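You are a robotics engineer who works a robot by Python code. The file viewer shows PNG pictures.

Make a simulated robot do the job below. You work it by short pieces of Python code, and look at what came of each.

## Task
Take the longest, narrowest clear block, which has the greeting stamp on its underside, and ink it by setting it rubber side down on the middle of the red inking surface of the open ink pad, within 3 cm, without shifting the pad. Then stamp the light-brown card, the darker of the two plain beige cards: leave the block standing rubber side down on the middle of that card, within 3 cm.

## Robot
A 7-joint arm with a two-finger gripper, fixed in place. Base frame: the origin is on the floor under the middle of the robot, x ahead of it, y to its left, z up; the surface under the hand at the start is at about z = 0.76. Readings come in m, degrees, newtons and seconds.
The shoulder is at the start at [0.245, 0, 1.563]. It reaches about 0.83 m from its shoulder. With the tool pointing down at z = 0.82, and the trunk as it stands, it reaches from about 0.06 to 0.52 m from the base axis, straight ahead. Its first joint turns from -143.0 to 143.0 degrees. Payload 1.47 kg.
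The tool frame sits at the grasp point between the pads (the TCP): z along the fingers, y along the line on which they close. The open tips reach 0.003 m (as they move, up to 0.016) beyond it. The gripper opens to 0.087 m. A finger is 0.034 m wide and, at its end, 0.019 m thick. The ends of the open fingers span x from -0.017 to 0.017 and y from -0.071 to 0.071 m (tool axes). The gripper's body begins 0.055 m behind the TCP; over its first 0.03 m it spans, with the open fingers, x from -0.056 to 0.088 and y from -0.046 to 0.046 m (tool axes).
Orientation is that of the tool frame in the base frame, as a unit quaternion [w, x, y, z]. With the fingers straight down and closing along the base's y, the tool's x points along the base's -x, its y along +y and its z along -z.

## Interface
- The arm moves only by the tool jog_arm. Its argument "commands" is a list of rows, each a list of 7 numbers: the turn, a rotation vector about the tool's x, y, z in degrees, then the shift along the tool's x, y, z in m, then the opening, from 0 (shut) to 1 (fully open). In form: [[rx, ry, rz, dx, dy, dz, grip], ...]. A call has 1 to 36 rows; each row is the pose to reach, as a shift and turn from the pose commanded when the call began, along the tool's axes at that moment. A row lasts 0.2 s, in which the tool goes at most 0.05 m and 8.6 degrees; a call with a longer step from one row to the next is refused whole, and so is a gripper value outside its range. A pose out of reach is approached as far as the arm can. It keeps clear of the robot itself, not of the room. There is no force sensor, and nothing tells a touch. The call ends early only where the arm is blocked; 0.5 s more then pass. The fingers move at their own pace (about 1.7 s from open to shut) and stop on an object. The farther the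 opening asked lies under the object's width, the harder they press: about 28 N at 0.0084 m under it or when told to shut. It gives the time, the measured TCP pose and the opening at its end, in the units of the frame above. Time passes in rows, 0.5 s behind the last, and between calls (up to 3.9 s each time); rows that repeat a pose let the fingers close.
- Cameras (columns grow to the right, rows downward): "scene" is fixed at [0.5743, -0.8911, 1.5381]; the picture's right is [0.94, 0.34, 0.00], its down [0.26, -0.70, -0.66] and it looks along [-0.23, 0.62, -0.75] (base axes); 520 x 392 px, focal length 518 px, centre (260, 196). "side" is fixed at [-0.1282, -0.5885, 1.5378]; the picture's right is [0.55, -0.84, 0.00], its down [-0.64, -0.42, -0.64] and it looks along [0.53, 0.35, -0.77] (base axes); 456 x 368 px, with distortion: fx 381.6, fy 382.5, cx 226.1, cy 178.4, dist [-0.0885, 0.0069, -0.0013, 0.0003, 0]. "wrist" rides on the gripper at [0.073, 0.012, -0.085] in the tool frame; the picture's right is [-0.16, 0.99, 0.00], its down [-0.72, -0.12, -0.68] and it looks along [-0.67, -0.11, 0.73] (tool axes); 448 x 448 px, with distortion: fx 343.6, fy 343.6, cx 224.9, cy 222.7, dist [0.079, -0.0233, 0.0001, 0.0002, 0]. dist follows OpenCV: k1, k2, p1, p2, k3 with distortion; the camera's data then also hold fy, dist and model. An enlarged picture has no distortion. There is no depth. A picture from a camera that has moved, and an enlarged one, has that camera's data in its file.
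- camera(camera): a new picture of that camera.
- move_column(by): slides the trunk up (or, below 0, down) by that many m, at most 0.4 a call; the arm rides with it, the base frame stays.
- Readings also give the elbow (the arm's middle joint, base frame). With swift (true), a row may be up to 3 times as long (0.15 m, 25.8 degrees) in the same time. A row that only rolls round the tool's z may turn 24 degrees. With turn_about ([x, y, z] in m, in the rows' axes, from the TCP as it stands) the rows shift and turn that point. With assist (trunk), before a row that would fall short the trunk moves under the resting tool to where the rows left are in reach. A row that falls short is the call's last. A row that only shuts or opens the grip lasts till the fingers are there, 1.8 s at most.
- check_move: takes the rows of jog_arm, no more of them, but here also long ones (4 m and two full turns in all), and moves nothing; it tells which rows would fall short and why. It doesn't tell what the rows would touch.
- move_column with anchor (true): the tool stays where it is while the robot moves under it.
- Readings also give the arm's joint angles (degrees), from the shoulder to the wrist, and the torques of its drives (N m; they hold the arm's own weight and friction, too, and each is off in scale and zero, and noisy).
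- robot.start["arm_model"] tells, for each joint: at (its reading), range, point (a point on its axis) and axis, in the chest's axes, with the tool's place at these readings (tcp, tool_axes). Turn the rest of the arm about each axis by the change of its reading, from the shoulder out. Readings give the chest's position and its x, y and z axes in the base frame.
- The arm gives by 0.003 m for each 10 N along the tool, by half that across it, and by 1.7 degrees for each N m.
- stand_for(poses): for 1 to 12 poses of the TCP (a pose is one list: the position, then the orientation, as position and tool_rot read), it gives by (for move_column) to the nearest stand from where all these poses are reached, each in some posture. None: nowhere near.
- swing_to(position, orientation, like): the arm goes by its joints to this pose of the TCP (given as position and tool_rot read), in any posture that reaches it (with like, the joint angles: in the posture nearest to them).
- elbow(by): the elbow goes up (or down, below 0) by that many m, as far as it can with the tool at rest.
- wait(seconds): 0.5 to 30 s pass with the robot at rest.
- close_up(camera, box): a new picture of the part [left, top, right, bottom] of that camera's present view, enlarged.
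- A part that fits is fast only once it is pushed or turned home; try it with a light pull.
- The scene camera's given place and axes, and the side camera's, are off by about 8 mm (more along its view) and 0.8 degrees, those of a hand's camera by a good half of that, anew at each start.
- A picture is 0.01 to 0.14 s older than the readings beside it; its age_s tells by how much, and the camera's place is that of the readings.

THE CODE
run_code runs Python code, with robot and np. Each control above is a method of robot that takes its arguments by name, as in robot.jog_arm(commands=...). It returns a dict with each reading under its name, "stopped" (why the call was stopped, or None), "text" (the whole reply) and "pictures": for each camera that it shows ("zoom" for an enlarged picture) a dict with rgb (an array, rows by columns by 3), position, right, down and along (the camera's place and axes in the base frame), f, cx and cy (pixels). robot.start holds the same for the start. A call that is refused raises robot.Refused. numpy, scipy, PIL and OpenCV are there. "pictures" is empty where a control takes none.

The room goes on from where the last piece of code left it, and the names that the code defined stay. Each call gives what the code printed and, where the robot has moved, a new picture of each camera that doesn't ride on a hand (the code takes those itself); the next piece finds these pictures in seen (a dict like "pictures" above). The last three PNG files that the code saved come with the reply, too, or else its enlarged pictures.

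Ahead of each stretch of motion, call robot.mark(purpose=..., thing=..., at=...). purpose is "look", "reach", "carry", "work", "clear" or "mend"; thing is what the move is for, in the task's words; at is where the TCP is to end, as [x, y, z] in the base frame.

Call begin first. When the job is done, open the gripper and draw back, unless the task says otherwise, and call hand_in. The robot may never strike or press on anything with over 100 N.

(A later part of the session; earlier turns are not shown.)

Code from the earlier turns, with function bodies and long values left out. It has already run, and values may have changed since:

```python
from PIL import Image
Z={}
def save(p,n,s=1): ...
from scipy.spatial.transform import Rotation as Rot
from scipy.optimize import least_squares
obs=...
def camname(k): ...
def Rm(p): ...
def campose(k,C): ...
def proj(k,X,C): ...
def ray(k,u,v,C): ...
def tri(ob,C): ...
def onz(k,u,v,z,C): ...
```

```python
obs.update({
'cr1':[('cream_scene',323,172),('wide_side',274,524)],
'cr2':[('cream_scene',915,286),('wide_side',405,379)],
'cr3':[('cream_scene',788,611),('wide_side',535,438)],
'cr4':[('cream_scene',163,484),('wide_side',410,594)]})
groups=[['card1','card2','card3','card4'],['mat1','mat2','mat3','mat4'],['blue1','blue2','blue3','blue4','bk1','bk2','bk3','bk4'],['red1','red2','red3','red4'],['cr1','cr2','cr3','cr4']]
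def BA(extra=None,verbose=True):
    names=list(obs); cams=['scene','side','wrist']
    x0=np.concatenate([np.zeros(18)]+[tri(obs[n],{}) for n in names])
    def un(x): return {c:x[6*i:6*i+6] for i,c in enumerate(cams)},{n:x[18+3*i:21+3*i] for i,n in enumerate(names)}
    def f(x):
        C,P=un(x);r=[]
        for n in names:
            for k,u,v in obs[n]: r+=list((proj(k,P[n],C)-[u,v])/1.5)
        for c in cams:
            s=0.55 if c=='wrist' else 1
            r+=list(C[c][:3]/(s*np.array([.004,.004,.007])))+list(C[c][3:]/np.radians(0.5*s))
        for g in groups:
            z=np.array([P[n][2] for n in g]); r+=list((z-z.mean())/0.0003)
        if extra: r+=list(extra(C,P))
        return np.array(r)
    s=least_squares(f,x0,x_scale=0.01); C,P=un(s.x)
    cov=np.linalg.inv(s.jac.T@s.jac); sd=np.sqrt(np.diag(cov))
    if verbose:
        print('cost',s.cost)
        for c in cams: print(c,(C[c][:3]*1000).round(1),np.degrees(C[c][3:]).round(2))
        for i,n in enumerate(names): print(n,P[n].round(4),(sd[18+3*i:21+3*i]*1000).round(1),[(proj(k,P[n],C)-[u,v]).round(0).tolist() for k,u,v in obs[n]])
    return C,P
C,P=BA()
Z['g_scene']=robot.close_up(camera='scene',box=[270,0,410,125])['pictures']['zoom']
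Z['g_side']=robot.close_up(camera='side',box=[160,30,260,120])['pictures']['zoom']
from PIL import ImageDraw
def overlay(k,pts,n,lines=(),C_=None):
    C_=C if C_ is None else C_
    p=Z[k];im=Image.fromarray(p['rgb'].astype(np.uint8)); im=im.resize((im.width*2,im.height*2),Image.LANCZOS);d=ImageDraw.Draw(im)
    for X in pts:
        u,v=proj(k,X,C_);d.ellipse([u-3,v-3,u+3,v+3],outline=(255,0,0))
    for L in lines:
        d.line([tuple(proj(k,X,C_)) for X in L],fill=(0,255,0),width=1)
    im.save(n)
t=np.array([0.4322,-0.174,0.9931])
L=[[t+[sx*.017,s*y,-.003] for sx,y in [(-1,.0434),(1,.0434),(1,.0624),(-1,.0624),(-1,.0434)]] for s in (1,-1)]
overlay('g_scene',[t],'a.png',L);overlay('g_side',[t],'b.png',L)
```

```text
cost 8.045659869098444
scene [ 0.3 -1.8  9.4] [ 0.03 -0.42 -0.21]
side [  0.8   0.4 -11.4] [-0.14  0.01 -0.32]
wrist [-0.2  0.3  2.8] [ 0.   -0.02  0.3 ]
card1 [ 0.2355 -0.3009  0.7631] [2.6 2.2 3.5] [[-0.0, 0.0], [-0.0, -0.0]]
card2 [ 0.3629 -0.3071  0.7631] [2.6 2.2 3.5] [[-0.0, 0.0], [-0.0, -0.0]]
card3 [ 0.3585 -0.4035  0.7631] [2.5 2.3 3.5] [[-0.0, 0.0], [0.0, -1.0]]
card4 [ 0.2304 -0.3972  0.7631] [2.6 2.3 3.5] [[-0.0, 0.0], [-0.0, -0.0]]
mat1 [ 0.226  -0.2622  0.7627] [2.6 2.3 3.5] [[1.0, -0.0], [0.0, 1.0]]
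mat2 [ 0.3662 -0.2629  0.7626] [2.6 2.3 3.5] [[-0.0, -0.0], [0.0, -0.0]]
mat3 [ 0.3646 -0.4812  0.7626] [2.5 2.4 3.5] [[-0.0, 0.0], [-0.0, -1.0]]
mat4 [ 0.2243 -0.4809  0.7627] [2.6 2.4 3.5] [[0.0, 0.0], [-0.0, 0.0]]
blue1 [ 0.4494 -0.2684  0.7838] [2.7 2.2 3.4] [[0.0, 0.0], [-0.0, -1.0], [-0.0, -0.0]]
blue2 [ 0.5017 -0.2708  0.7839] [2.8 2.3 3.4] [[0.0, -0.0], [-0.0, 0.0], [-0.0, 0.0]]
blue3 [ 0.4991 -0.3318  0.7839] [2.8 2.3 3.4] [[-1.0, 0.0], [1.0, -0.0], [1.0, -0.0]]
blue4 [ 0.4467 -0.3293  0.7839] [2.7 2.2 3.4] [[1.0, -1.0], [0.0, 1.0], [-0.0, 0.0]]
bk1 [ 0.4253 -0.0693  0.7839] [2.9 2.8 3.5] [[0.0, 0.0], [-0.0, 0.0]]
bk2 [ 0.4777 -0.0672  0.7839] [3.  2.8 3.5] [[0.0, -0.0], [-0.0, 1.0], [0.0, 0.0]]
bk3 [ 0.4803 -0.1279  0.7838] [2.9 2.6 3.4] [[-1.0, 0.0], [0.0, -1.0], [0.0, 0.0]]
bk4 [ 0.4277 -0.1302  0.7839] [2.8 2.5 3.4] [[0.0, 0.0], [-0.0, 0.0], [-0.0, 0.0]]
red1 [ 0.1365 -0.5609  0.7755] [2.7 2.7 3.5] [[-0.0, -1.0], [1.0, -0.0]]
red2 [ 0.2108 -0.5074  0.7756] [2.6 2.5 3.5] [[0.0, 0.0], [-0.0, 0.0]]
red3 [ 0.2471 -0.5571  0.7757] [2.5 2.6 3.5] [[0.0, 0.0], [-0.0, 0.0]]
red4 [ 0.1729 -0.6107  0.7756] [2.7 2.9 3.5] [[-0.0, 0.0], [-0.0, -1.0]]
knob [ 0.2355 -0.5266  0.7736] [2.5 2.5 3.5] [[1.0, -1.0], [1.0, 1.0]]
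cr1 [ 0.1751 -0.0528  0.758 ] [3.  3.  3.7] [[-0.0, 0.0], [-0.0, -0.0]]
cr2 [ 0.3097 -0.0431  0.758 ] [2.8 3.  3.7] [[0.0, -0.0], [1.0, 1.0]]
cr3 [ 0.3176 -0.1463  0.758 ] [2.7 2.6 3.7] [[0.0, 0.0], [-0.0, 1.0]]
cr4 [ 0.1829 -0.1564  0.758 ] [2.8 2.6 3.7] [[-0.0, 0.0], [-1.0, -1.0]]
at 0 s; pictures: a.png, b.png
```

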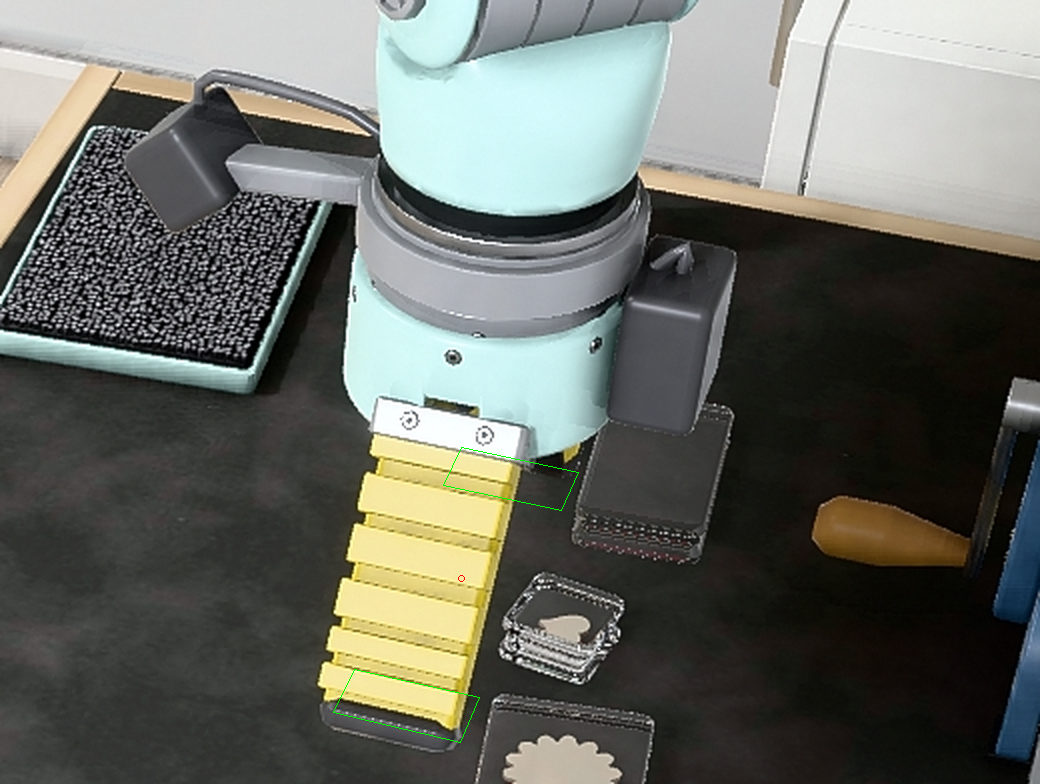

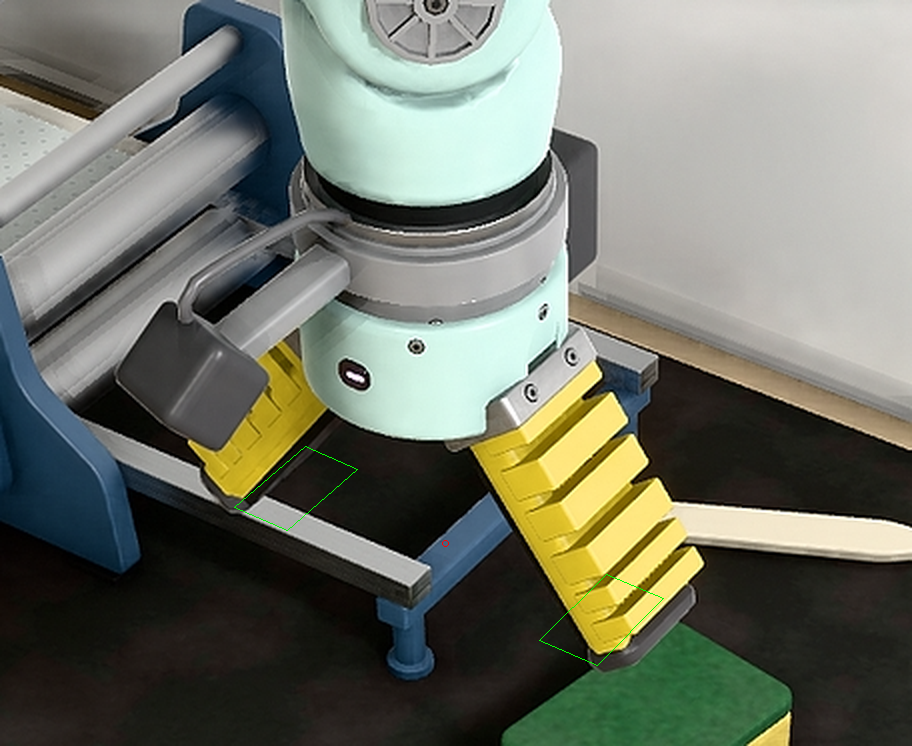

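```python
for n,ob in {'s1':[('g_scene',409,420),('g_side',531,392)],'s2':[('g_scene',484,435),('g_side',572,356)],'s3':[('g_scene',453,357),('g_side',543,312)],'s4':[('g_scene',353,293),('g_side',416,346)]}.items():
    X=tri(ob,C);print(n,(X-t).round(4),[(proj(k,X,C)-[u,v]).round(0) for k,u,v in ob])
bo={'A':[('blk_wrist',128,208),('blk_side',430,537)],'B':[('blk_side',260,468),('blk_scene',208,184)],'C':[('blk_wrist',785,790),('blk_side',472,187),('blk_scene',885,375)],'D':[('blk_wrist',488,822),('blk_side',627,250)]}
for n,ob in bo.items():
    X=tri(ob,C);print(n,X.round(4),[(proj(k,X,C)-[u,v]).round(0) for k,u,v in ob])
def box(cx,cy,yaw,l,w,z0,z1):
    a=np.array([np.cos(yaw),np.sin(yaw),0]);b=np.array([-np.sin(yaw),np.cos(yaw),0])
    return [[np.array([cx,cy,z])+sa*l/2*a+sb*w/2*b for sa,sb in [(-1,-1),(-1,1),(1,1),(1,-1),(-1,-1)]] for z in (z0,z1)]
```

```text
s1 [-0.0106 -0.0372  0.0718] [array([ 0., -0.]), array([0., 0.])]
s2 [ 0.0085 -0.0373  0.0719] [array([-0.,  0.]), array([-0., -0.])]
s3 [-0.0018 -0.0352  0.0904] [array([-0.,  0.]), array([-0., -0.])]
s4 [-0.0324 -0.0172  0.0908] [array([ 0., -0.]), array([0., 0.])]
A [ 0.6033 -0.3686  0.7734] [array([0., 6.]), array([-2.,  2.])]
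B [ 0.6002 -0.3196  0.7758] [array([-0., -1.]), array([-1.,  1.])]
C [ 0.7327 -0.3181  0.7766] [array([-2.,  1.]), array([-1.,  1.]), array([ 2., -0.])]
D [ 0.7326 -0.3665  0.777 ] [array([0., 1.]), array([-0.,  1.])]
at 0 s; pictures: none, as the robot has not moved
```

```python
L=box(0.667,-0.3428,np.radians(0.7),0.131,0.0485,0.7605,0.7755)
overlay('blk_scene',[],'a.png',L);overlay('blk_side',[],'b.png',L);overlay('blk_wrist',[],'c.png',L)
red=np.mean([P['red%d'%i] for i in (1,2,3,4)],0);card=np.mean([P['card%d'%i] for i in (1,2,3,4)],0)
d=P['red2']-P['red1']+P['red3']-P['red4'];print('red',red,np.degrees(np.arctan2(d[1],d[0])))
d=P['card2']-P['card1']+P['card3']-P['card4'];print('card',card,np.degrees(np.arctan2(d[1],d[0])))
R0=Rot.from_quat([0,1,0,0])
def Rdown(yaw,pitch=0): return Rot.from_euler('z',yaw,degrees=True)*Rot.from_euler('y',pitch,degrees=True)*R0
def q(R): x,y,z,w=R.as_quat(); return [float(w),float(x),float(y),float(z)]
def pose(p,R): return [float(a) for a in p]+q(R)
G=pose([0.667,-0.343,0.777],Rdown(0.7));PD=pose([*red[:2],0.795],Rdown(35.8));CD=pose([*card[:2],0.783],Rdown(-2.8))
for n,ps in dict(g=[G],p=[PD],c=[CD],all=[G,PD,CD]).items():
    print(n,robot.stand_for(poses=ps)['text'])
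```

```text
red [ 0.19182013 -0.55902249  0.77559009] 35.81116103241204
card [ 0.29683345 -0.35219191  0.76309416] -2.7865543281726413
g by: None
p by: None
c by: -0.3
all by: None
at 0 s; pictures: scene, side, a.png, b.png, c.png
```

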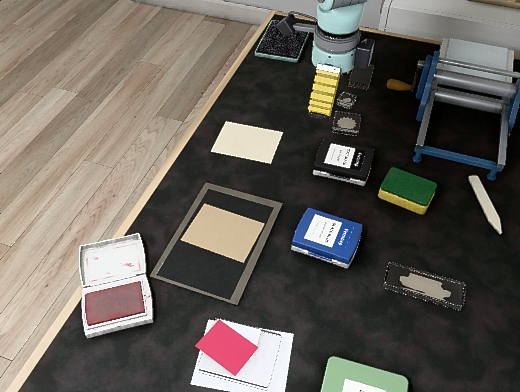

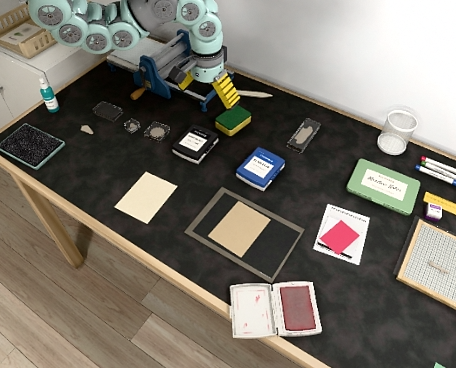

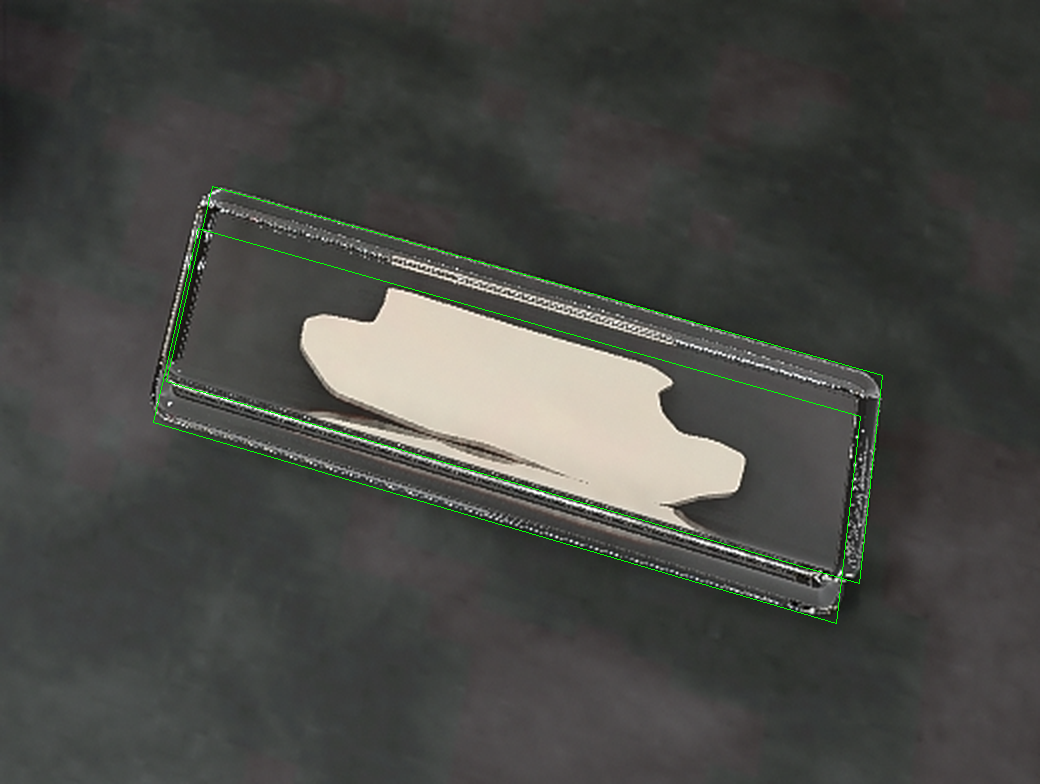

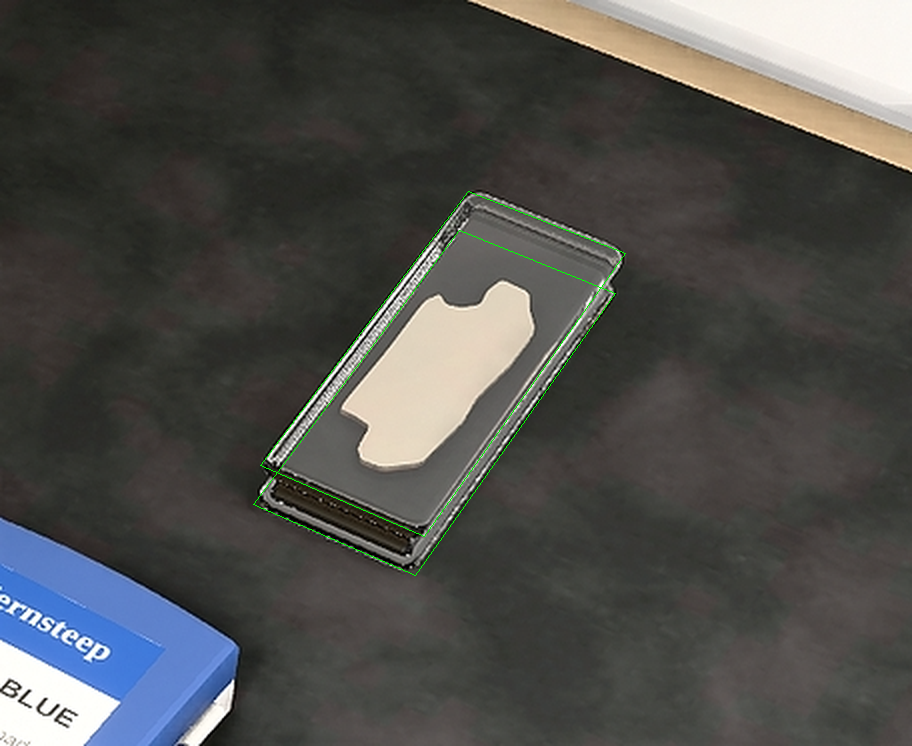

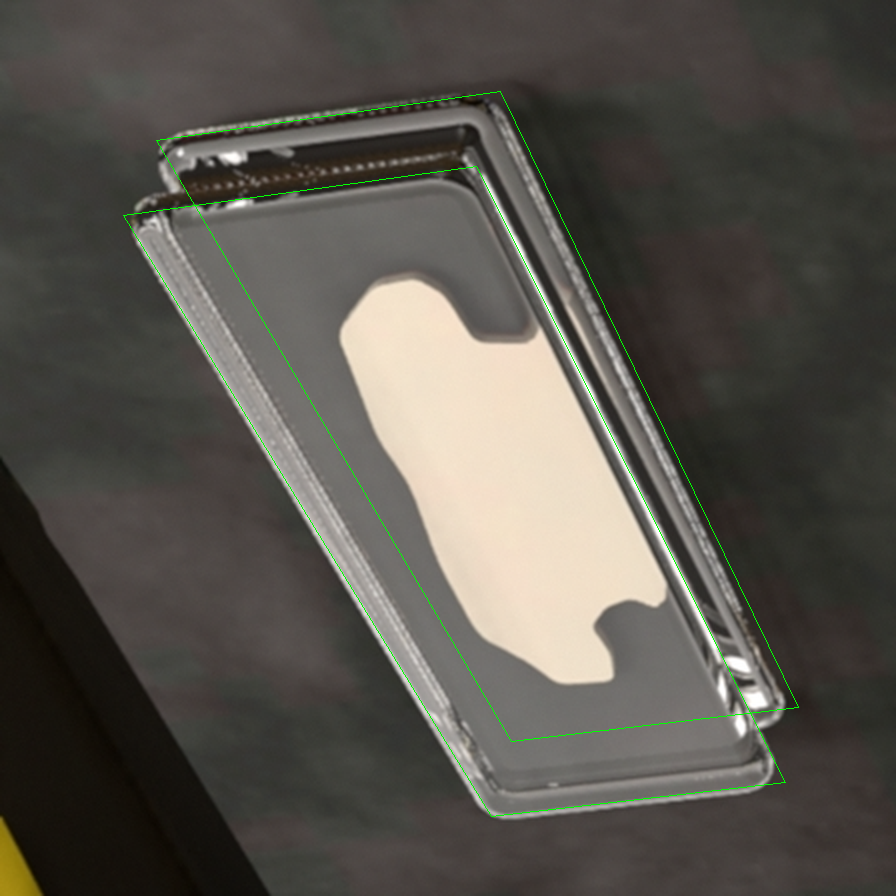

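```python
import time
def sf(ps):
    r=robot.stand_for(poses=ps); return r.get('by')
def Rt(yaw,lean): return Rdown(yaw,-lean)   # tool z leans toward heading 'yaw'
print(Rt(0,30).as_matrix().round(2))
t0=time.time()
for off in (0,0.02):
  for lean in (15,25,30,35,40,45,50):
    def PP(c,yaw,z): 
        a=np.radians(yaw);return pose([c[0]-off*np.cos(a),c[1]-off*np.sin(a),z],Rt(yaw,lean))
    print(off,lean,'g',sf([PP([0.667,-0.343],0.7,0.78)]),'pad',[sf([PP(red,y,0.797)]) for y in (-144,-130,-115,-95)],'card',[sf([PP(card,y,0.785)]) for y in (-3,-93,-183)],round(time.time()-t0))
```

```text
[[-0.87  0.    0.5 ]
 [ 0.    1.    0.  ]
 [-0.5   0.   -0.87]]
0 15 g -0.5 pad [None, None, None, -0.5] card [-0.3, -0.2, -0.3] 1
0 25 g -0.5 pad [-0.5, -0.5, -0.5, -0.5] card [-0.3, -0.2, -0.3] 3
0 30 g -0.5 pad [-0.5, -0.5, -0.4, -0.4] card [-0.3, -0.2, -0.3] 3
0 35 g -0.5 pad [-0.5, -0.5, -0.4, -0.4] card [-0.3, -0.2, -0.3] 4
0 40 g -0.4 pad [-0.5, -0.4, -0.4, -0.4] card [-0.3, -0.2, -0.3] 5
0 45 g -0.4 pad [-0.5, -0.4, -0.4, -0.4] card [-0.3, -0.2, -0.4] 6
0 50 g -0.4 pad [-0.5, -0.4, -0.4, -0.4] card [-0.3, -0.2, -0.4] 7
0.02 15 g -0.5 pad [None, -0.5, -0.5, -0.5] card [-0.3, -0.2, -0.3] 8
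0.02 25 g -0.4 pad [-0.5, -0.5, -0.4, -0.4] card [-0.3, -0.2, -0.3] 10
0.02 30 g -0.4 pad [-0.5, -0.4, -0.4, -0.4] card [-0.3, -0.2, -0.3] 11
0.02 35 g -0.4 pad [-0.5, -0.4, -0.4, -0.4] card [-0.3, -0.2, -0.3] 12
0.02 40 g -0.4 pad [-0.5, -0.4, -0.4, -0.4] card [-0.3, -0.2, -0.3] 13
0.02 45 g -0.4 pad [-0.5, -0.4, -0.4, -0.4] card [-0.3, -0.2, -0.4] 14
0.02 50 g -0.4 pad [-0.5, -0.4, -0.4, -0.4] card [-0.3, -0.2, -0.4] 15
at 0 s; pictures: scene, side
```

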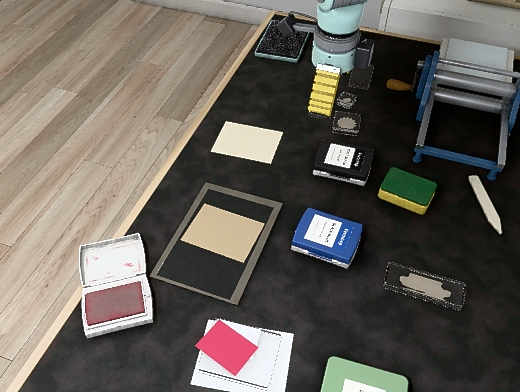

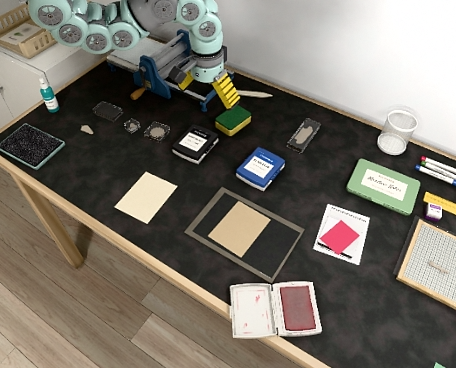

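```python
am=robot.start['arm_model']
def rotm(ax,deg): return Rot.from_rotvec(np.radians(deg)*np.array(ax,float)).as_matrix()
def fk(qd,par,full=False):
    l0,s,l23,l34,l46,l7=par
    p=np.array([0.245,0,0.085]);R=rotm([0,0,-1],qd[0]);pts=[p.copy()]
    dn=np.array([0,0,-1.])
    def adv(l):
        nonlocal p
        p=p+R@dn*l;pts.append(p.copy())
    adv(l0)
    for i in range(3):
        R=R@rotm([0,-1,0],qd[1]);adv(s if i<2 else l23)
    for i in range(2):
        R=R@rotm([-1,0,0],qd[2]);adv(s if i<1 else l34)
    for i in range(4):
        R=R@rotm([0,-1,0],qd[3]);adv(s if i<3 else l46)
    R=R@rotm([0,0,-1],qd[4])
    for i in range(3):
        R=R@rotm([0,-1,0],qd[5]);adv(s if i<2 else l7)
    R=R@rotm([0,0,-1],qd[6])@R0.as_matrix()
    return (p,R,np.array(pts)) if full else (p,R)
def f(par):
    p,R,pts=fk(am['at'],par,True)
    return np.concatenate([pts[3]-am['point'][1],pts[5]-am['point'][2],pts[9]-am['point'][3],pts[12]-am['point'][5],p-am['tcp']])
s=least_squares(f,[.084,.0475,.047,.047,.095,.182]);par=s.x;print(par.round(4),np.abs(s.fun).max(),fk(am['at'],par)[1].round(3))
Z['arm_side']=robot.close_up(camera='side',box=[0,0,250,120])['pictures']['zoom']
ch=np.array([0.0003,-0.0001,1.4772])
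overlay('arm_side',fk(am['at'],par,True)[2]+ch,'a.png')
```

```text
[0.085  0.047  0.0469 0.047  0.0951 0.1824] 4.3911347411798324e-05 [[-1.  0.  0.]
 [ 0.  1. -0.]
 [-0. -0. -1.]]
at 0 s; pictures: a.png
```

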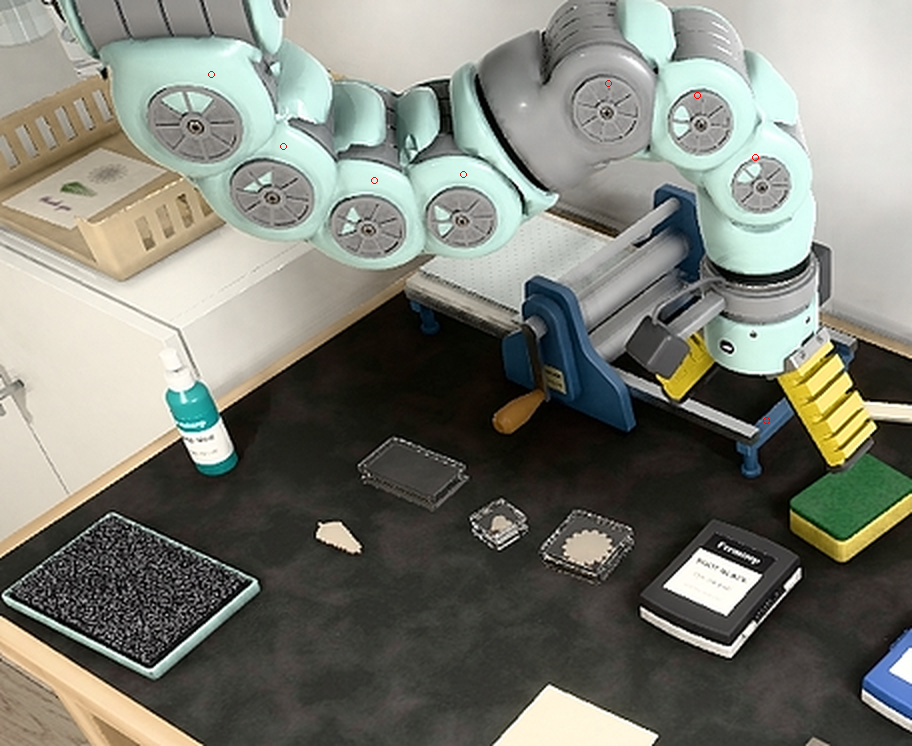

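```python
lo=np.array(am['range'])[:,0];hi=np.array(am['range'])[:,1]
def ik(p,R,chz,q0,wreg=2e-5):
    Rt_=R.as_matrix(); c=np.array([0.0003,-0.0001,chz])
    def f(x):
        pp,RR=fk(x,par)
        return np.concatenate([pp+c-p,0.2*Rot.from_matrix(RR@Rt_.T).as_rotvec(),wreg*(x-q0)*np.array([1,3,2,4,1,3,1])/10])
    s=least_squares(f,np.clip(q0,lo+1e-3,hi-1e-3),bounds=(lo,hi),max_nfev=60)
    pts=fk(s.x,par,True)[2]+c
    return s.x,np.linalg.norm(s.fun[:6]),pts
blk=np.array([0.667,-0.3428])
for by in (-0.42,-0.46,-0.5):
  for lean in (12,16,20,24):
    out=[]
    for c,yaw,z in [(blk,0.7,.78),(red,-144,.797),(red,-132,.797),(card,-3,.785)]:
        az=-np.degrees(np.arctan2(c[1],c[0]-.245))
        x,e,pts=ik(np.array([c[0],c[1],z]),Rt(yaw,lean),1.4772+by,np.array([az,22,0,10,0,-28,-(yaw+az)]))
        out.append((round(e*1000,1),x.round(0).astype(int).tolist(),round(pts[:10,2].min(),3)))
    print(by,lean,*out,sep='\n    ')
```

```text
-0.42
    12
    (np.float64(1.4), [42, 31, 0, 0, 8, -28, -44], np.float64(0.995))
    (np.float64(16.6), [92, 32, 0, 0, -9, -28, 53], np.float64(0.996))
    (np.float64(12.1), [93, 32, 0, 0, -8, -28, 40], np.float64(0.996))
    (np.float64(61.5), [141, 25, -36, 6, 0, -39, -67], np.float64(0.962))
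-0.42
    16
    (np.float64(0.0), [44, 27, 0, 7, 11, -32, -43], np.float64(0.96))
    (np.float64(10.8), [91, 31, -1, 0, -13, -28, 54], np.float64(0.996))
    (np.float64(4.6), [92, 31, 0, 0, -10, -27, 42], np.float64(0.996))
    (np.float64(64.1), [141, 24, -36, 7, 0, -39, -68], np.float64(0.954))
-0.42
    20
    (np.float64(0.0), [46, 25, -1, 10, 14, -33, -42], np.float64(0.938))
    (np.float64(5.2), [90, 31, -1, 0, -16, -27, 56], np.float64(0.995))
    (np.float64(0.0), [90, 28, 0, 5, -13, -30, 41], np.float64(0.979))
    (np.float64(66.6), [141, 24, -34, 7, 3, -39, -71], np.float64(0.95))
-0.42
    24
    (np.float64(0.0), [49, 23, -1, 12, 17, -33, -42], np.float64(0.923))
    (np.float64(0.0), [88, 31, -1, 0, -20, -27, 59], np.float64(0.995))
    (np.float64(0.0), [88, 26, 0, 9, -16, -31, 40], np.float64(0.951))
    (np.float64(68.5), [141, 23, -32, 8, 6, -39, -74], np.float64(0.944))
-0.46
    12
    (np.float64(0.5), [42, 33, 0, 0, 8, -30, -43], np.float64(0.958))
    (np.float64(16.6), [92, 33, 0, 0, -9, -30, 52], np.float64(0.959))
    (np.float64(12.0), [93, 33, 0, 0, -8, -30, 39], np.float64(0.959))
    (np.float64(62.2), [141, 31, -36, 5, 15, -39, -61], np.float64(0.954))
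-0.46
    16
    (np.float64(0.0), [44, 28, 0, 8, 12, -34, -42], np.float64(0.934))
    (np.float64(10.5), [91, 33, -1, 0, -13, -29, 53], np.float64(0.959))
    (np.float64(4.4), [92, 33, -1, 0, -10, -29, 41], np.float64(0.959))
    (np.float64(65.6), [141, 30, -35, 5, 16, -39, -63], np.float64(0.952))
-0.46
    20
    (np.float64(0.0), [46, 26, 0, 11, 15, -35, -41], np.float64(0.914))
    (np.float64(4.7), [90, 33, -1, 0, -16, -29, 55], np.float64(0.958))
    (np.float64(0.0), [91, 30, -1, 5, -13, -32, 40], np.float64(0.952))
    (np.float64(68.6), [141, 29, -33, 6, 18, -39, -66], np.float64(0.946))
-0.46
    24
    (np.float64(0.0), [49, 24, -1, 13, 17, -35, -40], np.float64(0.898))
    (np.float64(0.0), [88, 31, -1, 2, -20, -30, 55], np.float64(0.955))
    (np.float64(0.0), [88, 27, 0, 9, -17, -33, 38], np.float64(0.928))
    (np.float64(71.0), [141, 28, -32, 6, 21, -39, -68], np.float64(0.94))
-0.5
    12
    (np.float64(1.8), [42, 34, 0, 0, 8, -32, -42], np.float64(0.921))
    (np.float64(18.7), [92, 35, -1, 0, -9, -31, 51], np.float64(0.922))
    (np.float64(14.2), [93, 35, 0, 0, -8, -31, 39], np.float64(0.922))
    (np.float64(60.9), [141, 35, -35, 4, 29, -39, -59], np.float64(0.924))
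-0.5
    16
    (np.float64(0.0), [44, 30, 1, 7, 12, -35, -41], np.float64(0.913))
    (np.float64(12.5), [91, 35, -1, 0, -13, -31, 52], np.float64(0.922))
    (np.float64(6.4), [92, 35, -1, 0, -10, -30, 40], np.float64(0.922))
    (np.float64(64.6), [141, 35, -34, 4, 30, -39, -61], np.float64(0.922))
-0.5
    20
    (np.float64(0.0), [46, 28, 0, 10, 15, -37, -40], np.float64(0.893))
    (np.float64(6.5), [90, 35, -1, 0, -16, -30, 54], np.float64(0.922))
    (np.float64(0.0), [91, 33, -1, 3, -13, -32, 40], np.float64(0.918))
    (np.float64(67.8), [141, 34, -32, 4, 32, -39, -63], np.float64(0.92))
-0.5
    24
    (np.float64(0.0), [49, 26, -1, 12, 18, -37, -38], np.float64(0.878))
    (np.float64(0.8), [88, 34, -1, 0, -20, -30, 55], np.float64(0.921))
    (np.float64(0.0), [89, 29, -1, 8, -17, -34, 38], np.float64(0.907))
    (np.float64(70.6), [141, 33, -31, 5, 33, -39, -65], np.float64(0.918))
at 0 s; pictures: none, as the robot has not moved
```

```python
def best(p,R,chz,yaw):
    az=-np.degrees(np.arctan2(p[1],p[0]-.245)); res=[]
    for q2,q4 in [(22,10),(5,22)]:
        x,e,pts=ik(np.array(p),R,chz,np.array([az,q2,0,q4,0,-28,-(yaw+az)]));res.append((e,x,pts))
    e,x,pts=min(res,key=lambda a:round(a[0],4))
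    return '%.1f %s %.3f'%(e*1000,x.round(0).astype(int).tolist(),pts[:10,2].min())
st=np.array([0.4322,-0.174])
for fr,z in [(0.7,0.995),(0.8,0.995),(0.85,1.0),(0.9,1.02)]:
    p=[*(st+fr*(blk-st)),z]
    print(np.round(p,3),*[best(p,Rt(0.7,21),1.4772+by,0.7) for by in (0,-.2,-.3,-.4)],sep='\n    ')
print('pad')
for by in (-.38,-.40,-.42,-.44):
    print(by,*[ (lean,yaw,best([*red[:2],.797],Rt(yaw,lean),1.4772+by,yaw)) for lean,yaw in [(20,-134),(22,-134),(22,-140),(25,-140)]],sep='\n    ')
print('card')
for by in (-.2,-.25,-.3):
    print(by,[best([*card[:2],z],Rt(-3,21),1.4772+by,-3) for z in (.785,.85,.9)])
```

```text
[ 0.597 -0.292  0.995]
    0.0 [50, 13, -1, 13, 14, -26, -51] 1.218
    0.0 [78, 14, -32, 20, -36, -39, -56] 1.108
    14.0 [98, 26, -36, 12, -2, -39, -30] 1.082
    0.0 [101, 35, -32, 10, 29, -39, -17] 1.023
[ 0.62  -0.309  0.995]
    0.0 [49, 17, -1, 7, 16, -22, -53] 1.246
    0.0 [67, 17, -19, 19, -10, -39, -46] 1.105
    0.0 [90, 25, -32, 13, -4, -39, -32] 1.075
    0.0 [87, 35, -25, 10, 26, -39, -22] 1.022
[ 0.632 -0.317  1.   ]
    0.7 [46, 22, 1, 0, 20, -17, -58] 1.281
    0.0 [57, 19, -9, 18, 5, -39, -41] 1.110
    0.0 [82, 26, -26, 13, 2, -39, -32] 1.081
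    0.0 [78, 35, -19, 9, 25, -39, -25] 1.022
[ 0.644 -0.326  1.02 ]
    3.1 [45, 23, 1, 0, 19, -18, -56] 1.296
    0.0 [55, 21, -7, 16, 10, -38, -39] 1.129
    0.0 [73, 28, -19, 12, 10, -39, -31] 1.097
    0.0 [65, 36, -11, 7, 24, -39, -30] 1.026
pad
-0.38
    (20, -134, '1.3 [90, 30, -1, 0, -14, -25, 47] 1.026')
    (22, -134, '0.0 [90, 27, 0, 4, -16, -27, 46] 1.002')
    (22, -140, '2.4 [89, 29, -1, 0, -18, -25, 55] 1.024')
    (25, -140, '0.0 [88, 27, -1, 3, -20, -27, 54] 1.001')
-0.4
    (20, -134, '0.0 [90, 29, -1, 2, -14, -27, 45] 1.007')
    (22, -134, '0.0 [89, 27, 0, 5, -16, -29, 44] 0.983')
    (22, -140, '0.6 [89, 30, -1, 0, -18, -26, 54] 1.014')
    (25, -140, '0.0 [88, 27, 0, 5, -20, -29, 52] 0.982')
-0.42
    (20, -134, '0.0 [90, 29, -1, 3, -14, -29, 44] 0.985')
    (22, -134, '0.0 [89, 27, 0, 6, -16, -30, 43] 0.968')
    (22, -140, '0.0 [89, 30, -1, 2, -17, -28, 52] 0.992')
    (25, -140, '0.0 [87, 27, 0, 6, -20, -30, 50] 0.966')
-0.44
    (20, -134, '0.0 [90, 30, -1, 4, -14, -30, 43] 0.970')
    (22, -134, '0.0 [89, 28, 0, 7, -16, -31, 42] 0.955')
    (22, -140, '0.0 [89, 30, -1, 3, -17, -30, 51] 0.973')
    (25, -140, '0.0 [88, 28, 0, 6, -20, -31, 49] 0.953')
card
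-0.2 ['0.0 [96, 7, 0, 20, 21, -34, -89] 0.989', '0.0 [117, 6, -25, 23, -29, -39, -108] 1.038', '0.0 [86, 8, 17, 25, 61, -39, -63] 1.037']
-0.25 ['0.0 [97, 7, 0, 24, 24, -39, -84] 0.952', '0.0 [86, 8, 17, 25, 61, -39, -63] 0.987', '0.0 [82, 10, 26, 26, 80, -39, -55] 1.021']
-0.3 ['0.0 [123, 5, -35, 23, -50, -39, -114] 0.976', '0.0 [82, 10, 26, 26, 80, -39, -55] 0.971', '0.0 [77, 12, 34, 25, 96, -39, -51] 1.003']
at 0 s; pictures: none, as the robot has not moved
```

```python
cmd={'p':np.array([0.4322,-0.174,0.9931]),'R':R0,'g':1.0}
def rows(path):
    Ri=cmd['R'].inv()
    return [[*map(float,(Ri*R).as_rotvec(degrees=True)),*map(float,Ri.apply(np.asarray(p)-cmd['p'])),float(g)] for p,R,g in path]
def ease(n): 
    s=np.arange(1,n+1)/n; return 0.5-0.5*np.cos(np.pi*s)
def line(p1,R1,g1,n,p0=None,Ra=None,g0=None):
    p0=cmd['p'] if p0 is None else np.asarray(p0);Ra=cmd['R'] if Ra is None else Ra;g0=cmd['g'] if g0 is None else g0
    rv=(Ra.inv()*R1).as_rotvec()
    return [(p0+s*(np.asarray(p1)-p0),Ra*Rot.from_rotvec(s*rv),g0+s*(g1-g0)) for s in ease(n)]
def meas(r):
    w,x,y,z=r['tool_rot'];return np.array(r['position']),Rot.from_quat([x,y,z,w])
def go(path,**k):
    global last
    last=robot.jog_arm(commands=rows(path),**k)
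    cmd.update(p=np.array(path[-1][0]),R=path[-1][1],g=path[-1][2])
    p,R=meas(last);print(last['text']);print('err mm',((p-cmd['p'])*1000).round(1),'deg',(R*cmd['R'].inv()).as_rotvec(degrees=True).round(2))
    return last
LEAN=21
pA=np.array([0.650,-0.332,1.07])
print(*[best(pA,Rt(0.7,LEAN),1.4772+by,0.7) for by in (0,-.1,-.2,-.22)],sep='\n')
pathA=line(pA,Rt(0.7,LEAN),0.75,11)
print(robot.check_move(commands=rows(pathA))['text'])
```

```text
0.0 [47, 21, -1, 7, 15, -25, -49] 1.297
0.0 [51, 21, -4, 14, 12, -34, -42] 1.220
0.0 [57, 25, -8, 15, 11, -39, -37] 1.164
0.0 [62, 26, -12, 14, 10, -39, -35] 1.158
every row is in reach
at 0 s; pictures: scene, side
```

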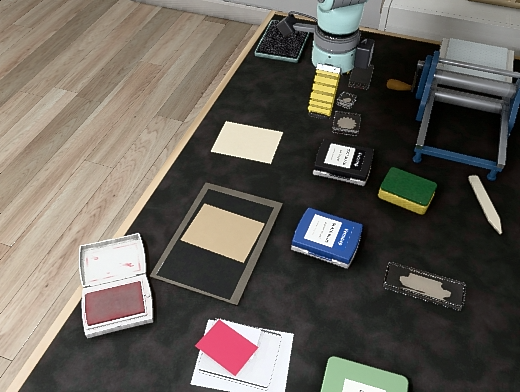

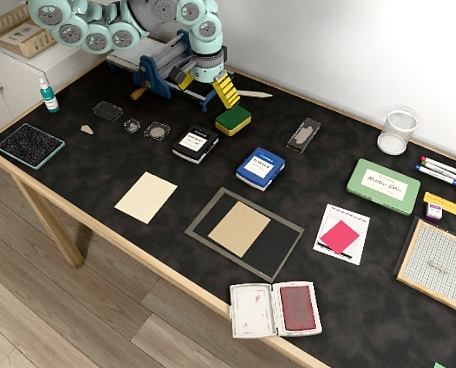

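```python
pA=np.array([0.652,-0.343,1.085])
print(*[best(pA,Rt(0.7,LEAN),1.4772+by,0.7) for by in (0,-.1,-.18)],sep='\n')
pathA=line(pA,Rt(0.7,LEAN),0.75,11)
c=robot.check_move(commands=rows(pathA))['text'];print(c)
assert 'every row' in c
robot.mark(purpose='reach',thing='longest, narrowest clear block',at=[0.652,-0.343,0.85])
go(pathA)
last=robot.move_column(by=-0.235);print(last['text'])
```

```text
0.0 [47, 22, 0, 5, 16, -25, -50] 1.315
0.0 [50, 22, -2, 13, 14, -34, -43] 1.235
0.0 [49, 25, -1, 13, 16, -38, -39] 1.189
every row is in reach
time_s: 2.8
position: [0.6517, -0.3436, 1.0837]
tool_rot: [0.183, -0.006, 0.983, 0.001]
grip_width: 0.0666
joint angles: [58.0, 23.6, -7.2, 3.0, 10.9, -22.9, -48.3]
joint torques: [-0.59, 12.47, -1.04, 3.81, 0.44, 0.18, 0.04]
elbow: [0.4599, -0.2408, 1.3213]
joints allow a turn about the tool's z of: [230.0, -120.0]
trunk travel left (down, up): [-0.853, 0.387]
chest position: [-0.0003, 0.0, 1.4747]
chest axes: [[1.0, 0.0, 0.0001], [0.0, 1.0, -0.0001], [-0.0001, 0.0001, 1.0]]
err mm [-0.3 -0.6 -1.3] deg [-0.01 -0.09 -0.  ]
time_s: 7.0
position: [0.6526, -0.3451, 0.8483]
tool_rot: [0.182, -0.005, 0.983, 0.001]
grip_width: 0.0666
joint angles: [56.0, 23.7, -5.9, 2.7, 12.0, -22.6, -49.0]
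joint torques: [-0.05, 12.25, -1.04, 3.39, 0.46, 0.33, 0.03]
elbow: [0.4595, -0.2394, 1.0892]
trunk travel left (down, up): [-0.618, 0.622]
chest position: [-0.0007, 0.0005, 1.244]
chest axes: [[1.0, 0.0, 0.0], [0.0, 1.0, 0.0], [0.0, 0.0, 1.0]]
at 7 s; pictures: scene, side
```

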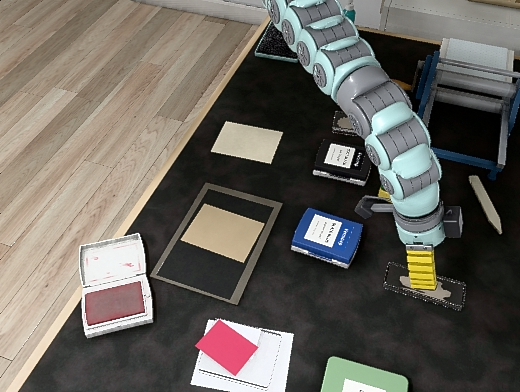

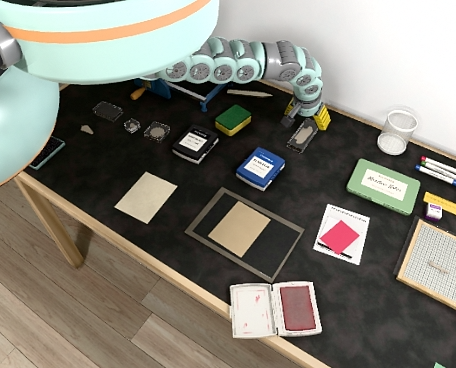

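```python
Z['g2_scene']=robot.close_up(camera='scene',box=[365,215,485,315])['pictures']['zoom']
Z['g2_side']=robot.close_up(camera='side',box=[270,85,350,160])['pictures']['zoom']
rr=robot.close_up(camera='wrist',box=[0,0,448,448]);Z['g2_wrist']=rr['pictures']['zoom']
print(rr['text']);print({a:b for a,b in Z['g2_wrist'].items() if a!='rgb'})
L=box(0.667,-0.3428,np.radians(0.7),0.132,0.048,0.7615,0.7755)
t2,Rt2=meas(last)
overlay('g2_scene',[t2],'a.png');overlay('g2_side',[t2],'b.png');overlay('g2_wrist',[t2],'c.png',L)
```

```text
1.03 times; it has an f, cx and cy of its own
{'position': array([ 0.5526, -0.3329,  0.9018]), 'right': array([0.1366, 0.9889, 0.0571]), 'down': array([ 0.4321, -0.1114,  0.8949]), 'along': array([ 0.8915, -0.0976, -0.4424]), 'f': 353.2, 'cx': 224.9, 'cy': 222.7, 'age_s': 0.04}
at 7 s; pictures: a.png, b.png, c.png
```

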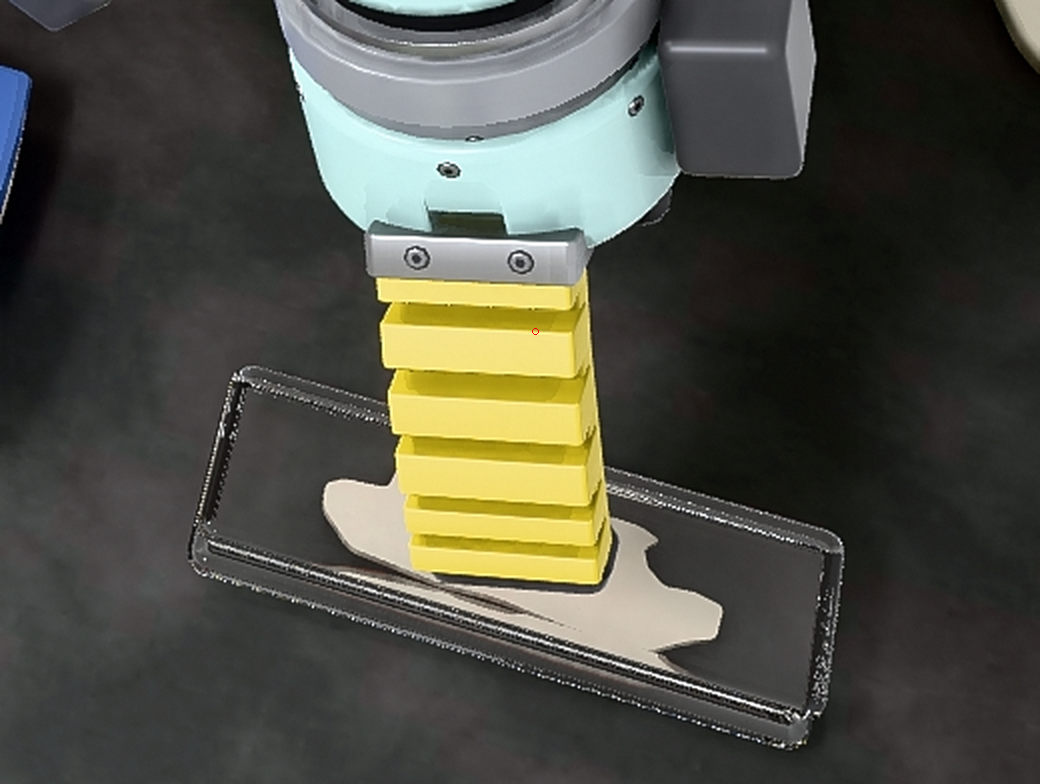

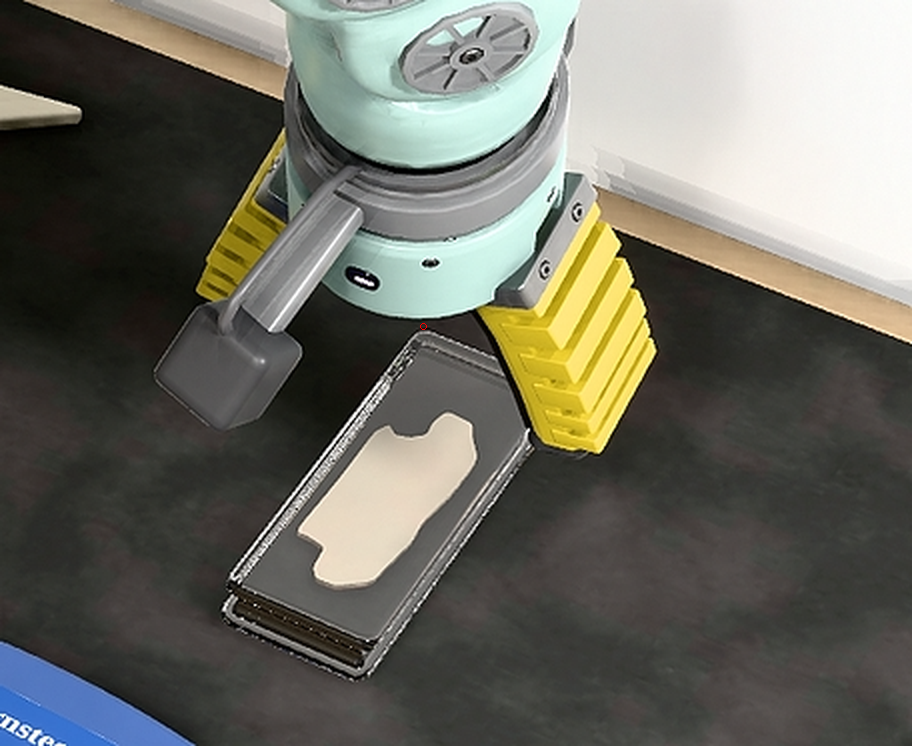

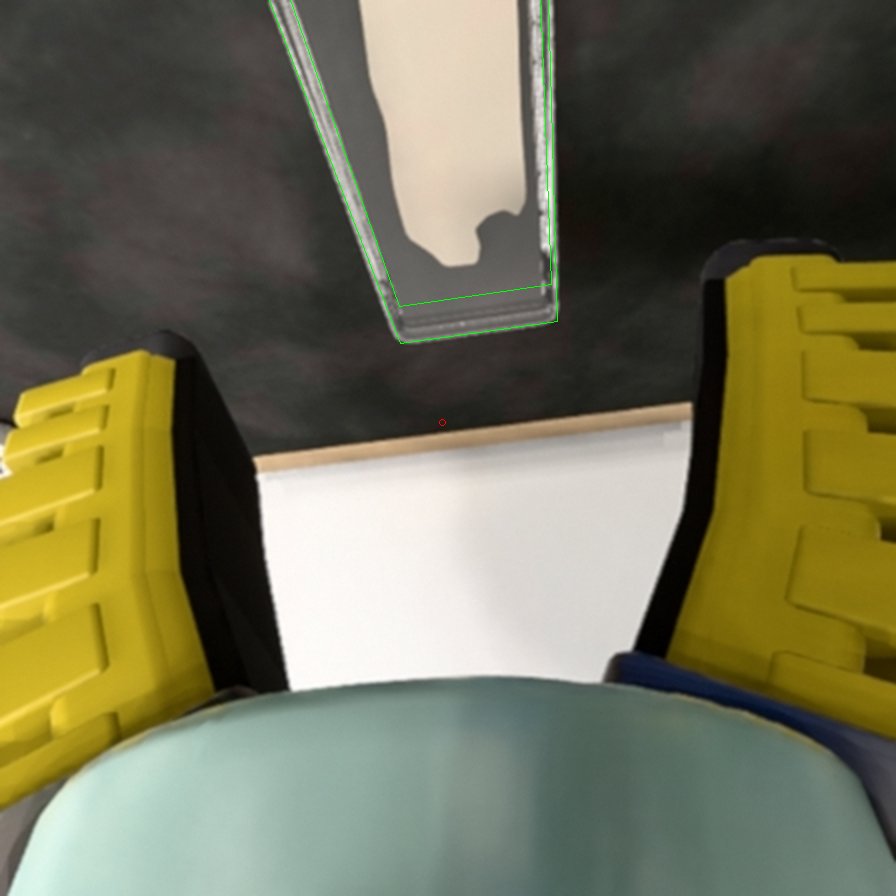

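```python
def tool(X,tp=None,R=None):
    tp=t2 if tp is None else tp;R=Rt2 if R is None else R
    return R.inv().apply(X-tp)
for n,ob in {'s1':[('g2_scene',416,258),('g2_side',545,270)],'s2':[('g2_scene',520,262),('g2_side',577,212)],'s3':[('g2_scene',449,170),('g2_side',553,196)],'s4':[('g2_scene',300,93),('g2_side',431,263)],'yel1':[('g2_scene',412,571),('g2_side',598,452)],'yel2':[('g2_scene',599,583),('g2_side',657,350)]}.items():
    X=tri(ob,C);print(n,tool(X).round(4),[(proj(k,X,C)-[u,v]).round(0) for k,u,v in ob])
def onx(k,u,v,x,tp=None,R=None):
    tp=t2 if tp is None else tp;R=Rt2 if R is None else R
    o,d=ray(k,u,v,C);o=tool(o,tp,R);d=R.inv().apply(d);return o+d*(x-o[0])/d[0]
for x in (0.017,0.015):
  print(x)
  for u,v in [(702,280),(715,250),(740,240),(825,240),(750,256),(726,281),(686,510),(637,650),(196,345),(170,331),(95,355),(148,350),(200,570),(235,690)]:
    print((u,v),onx('g2_wrist',u,v,x).round(4))
Z['f_r']=robot.close_up(camera='wrist',box=[318,100,448,230])['pictures']['zoom']
Z['f_l']=robot.close_up(camera='wrist',box=[10,140,150,280])['pictures']['zoom']
Z['f_side']=robot.close_up(camera='side',box=[300,100,340,140])['pictures']['zoom']
def bright(k,n,g=0.6):
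    im=(255*(Z[k]['rgb']/255.)**g).astype(np.uint8);im=Image.fromarray(im);im.resize((im.width*2,im.height*2),Image.LANCZOS).save(n)
bright('f_r','a.png');bright('f_l','b.png');bright('f_side','c.png')
```

```text
s1 [ 0.0074 -0.0379 -0.0674] [array([ 0., -0.]), array([0., 0.])]
s2 [-0.0115 -0.0376 -0.0673] [array([ 0., -0.]), array([0., 0.])]
s3 [-0.0012 -0.0349 -0.089 ] [array([-1.,  2.]), array([-1., -1.])]
s4 [ 0.0292 -0.0164 -0.089 ] [array([ 0., -0.]), array([0., 0.])]
yel1 [ 0.0153 -0.0601  0.0012] [array([ 1., -2.]), array([1., 1.])]
yel2 [-0.0199 -0.0603  0.0005] [array([-0.,  0.]), array([-0., -0.])]
0.017
(702, 280) [0.017  0.0395 0.0034]
(715, 250) [0.017  0.0433 0.0109]
(740, 240) [0.017  0.0474 0.0127]
(825, 240) [0.017  0.058  0.0092]
(750, 256) [0.017  0.0473 0.0078]
(726, 281) [0.017  0.0424 0.0023]
(686, 510) [ 0.017   0.0274 -0.0375]
(637, 650) [ 0.017   0.0198 -0.0521]
(196, 345) [ 0.017  -0.0351  0.0053]
(170, 331) [ 0.017  -0.0408  0.0105]
(95, 355) [ 0.017  -0.052   0.0066]
(148, 350) [ 0.017  -0.043   0.0058]
(200, 570) [ 0.017  -0.0227 -0.0385]
(235, 690) [ 0.017  -0.0156 -0.0526]
0.015
(702, 280) [0.015  0.0405 0.0065]
(715, 250) [0.015  0.0444 0.0143]
(740, 240) [0.015  0.0486 0.0162]
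(825, 240) [0.015  0.0597 0.0126]
(750, 256) [0.015  0.0486 0.0111]
(726, 281) [0.015  0.0435 0.0054]
(686, 510) [ 0.015   0.0279 -0.0358]
(637, 650) [ 0.015   0.0201 -0.051 ]
(196, 345) [ 0.015  -0.0368  0.0085]
(170, 331) [ 0.015  -0.0428  0.0139]
(95, 355) [ 0.015  -0.0544  0.0099]
(148, 350) [ 0.015  -0.045   0.0091]
(200, 570) [ 0.015  -0.024  -0.0368]
(235, 690) [ 0.015  -0.0166 -0.0514]
at 7 s; pictures: a.png, b.png, c.png
```

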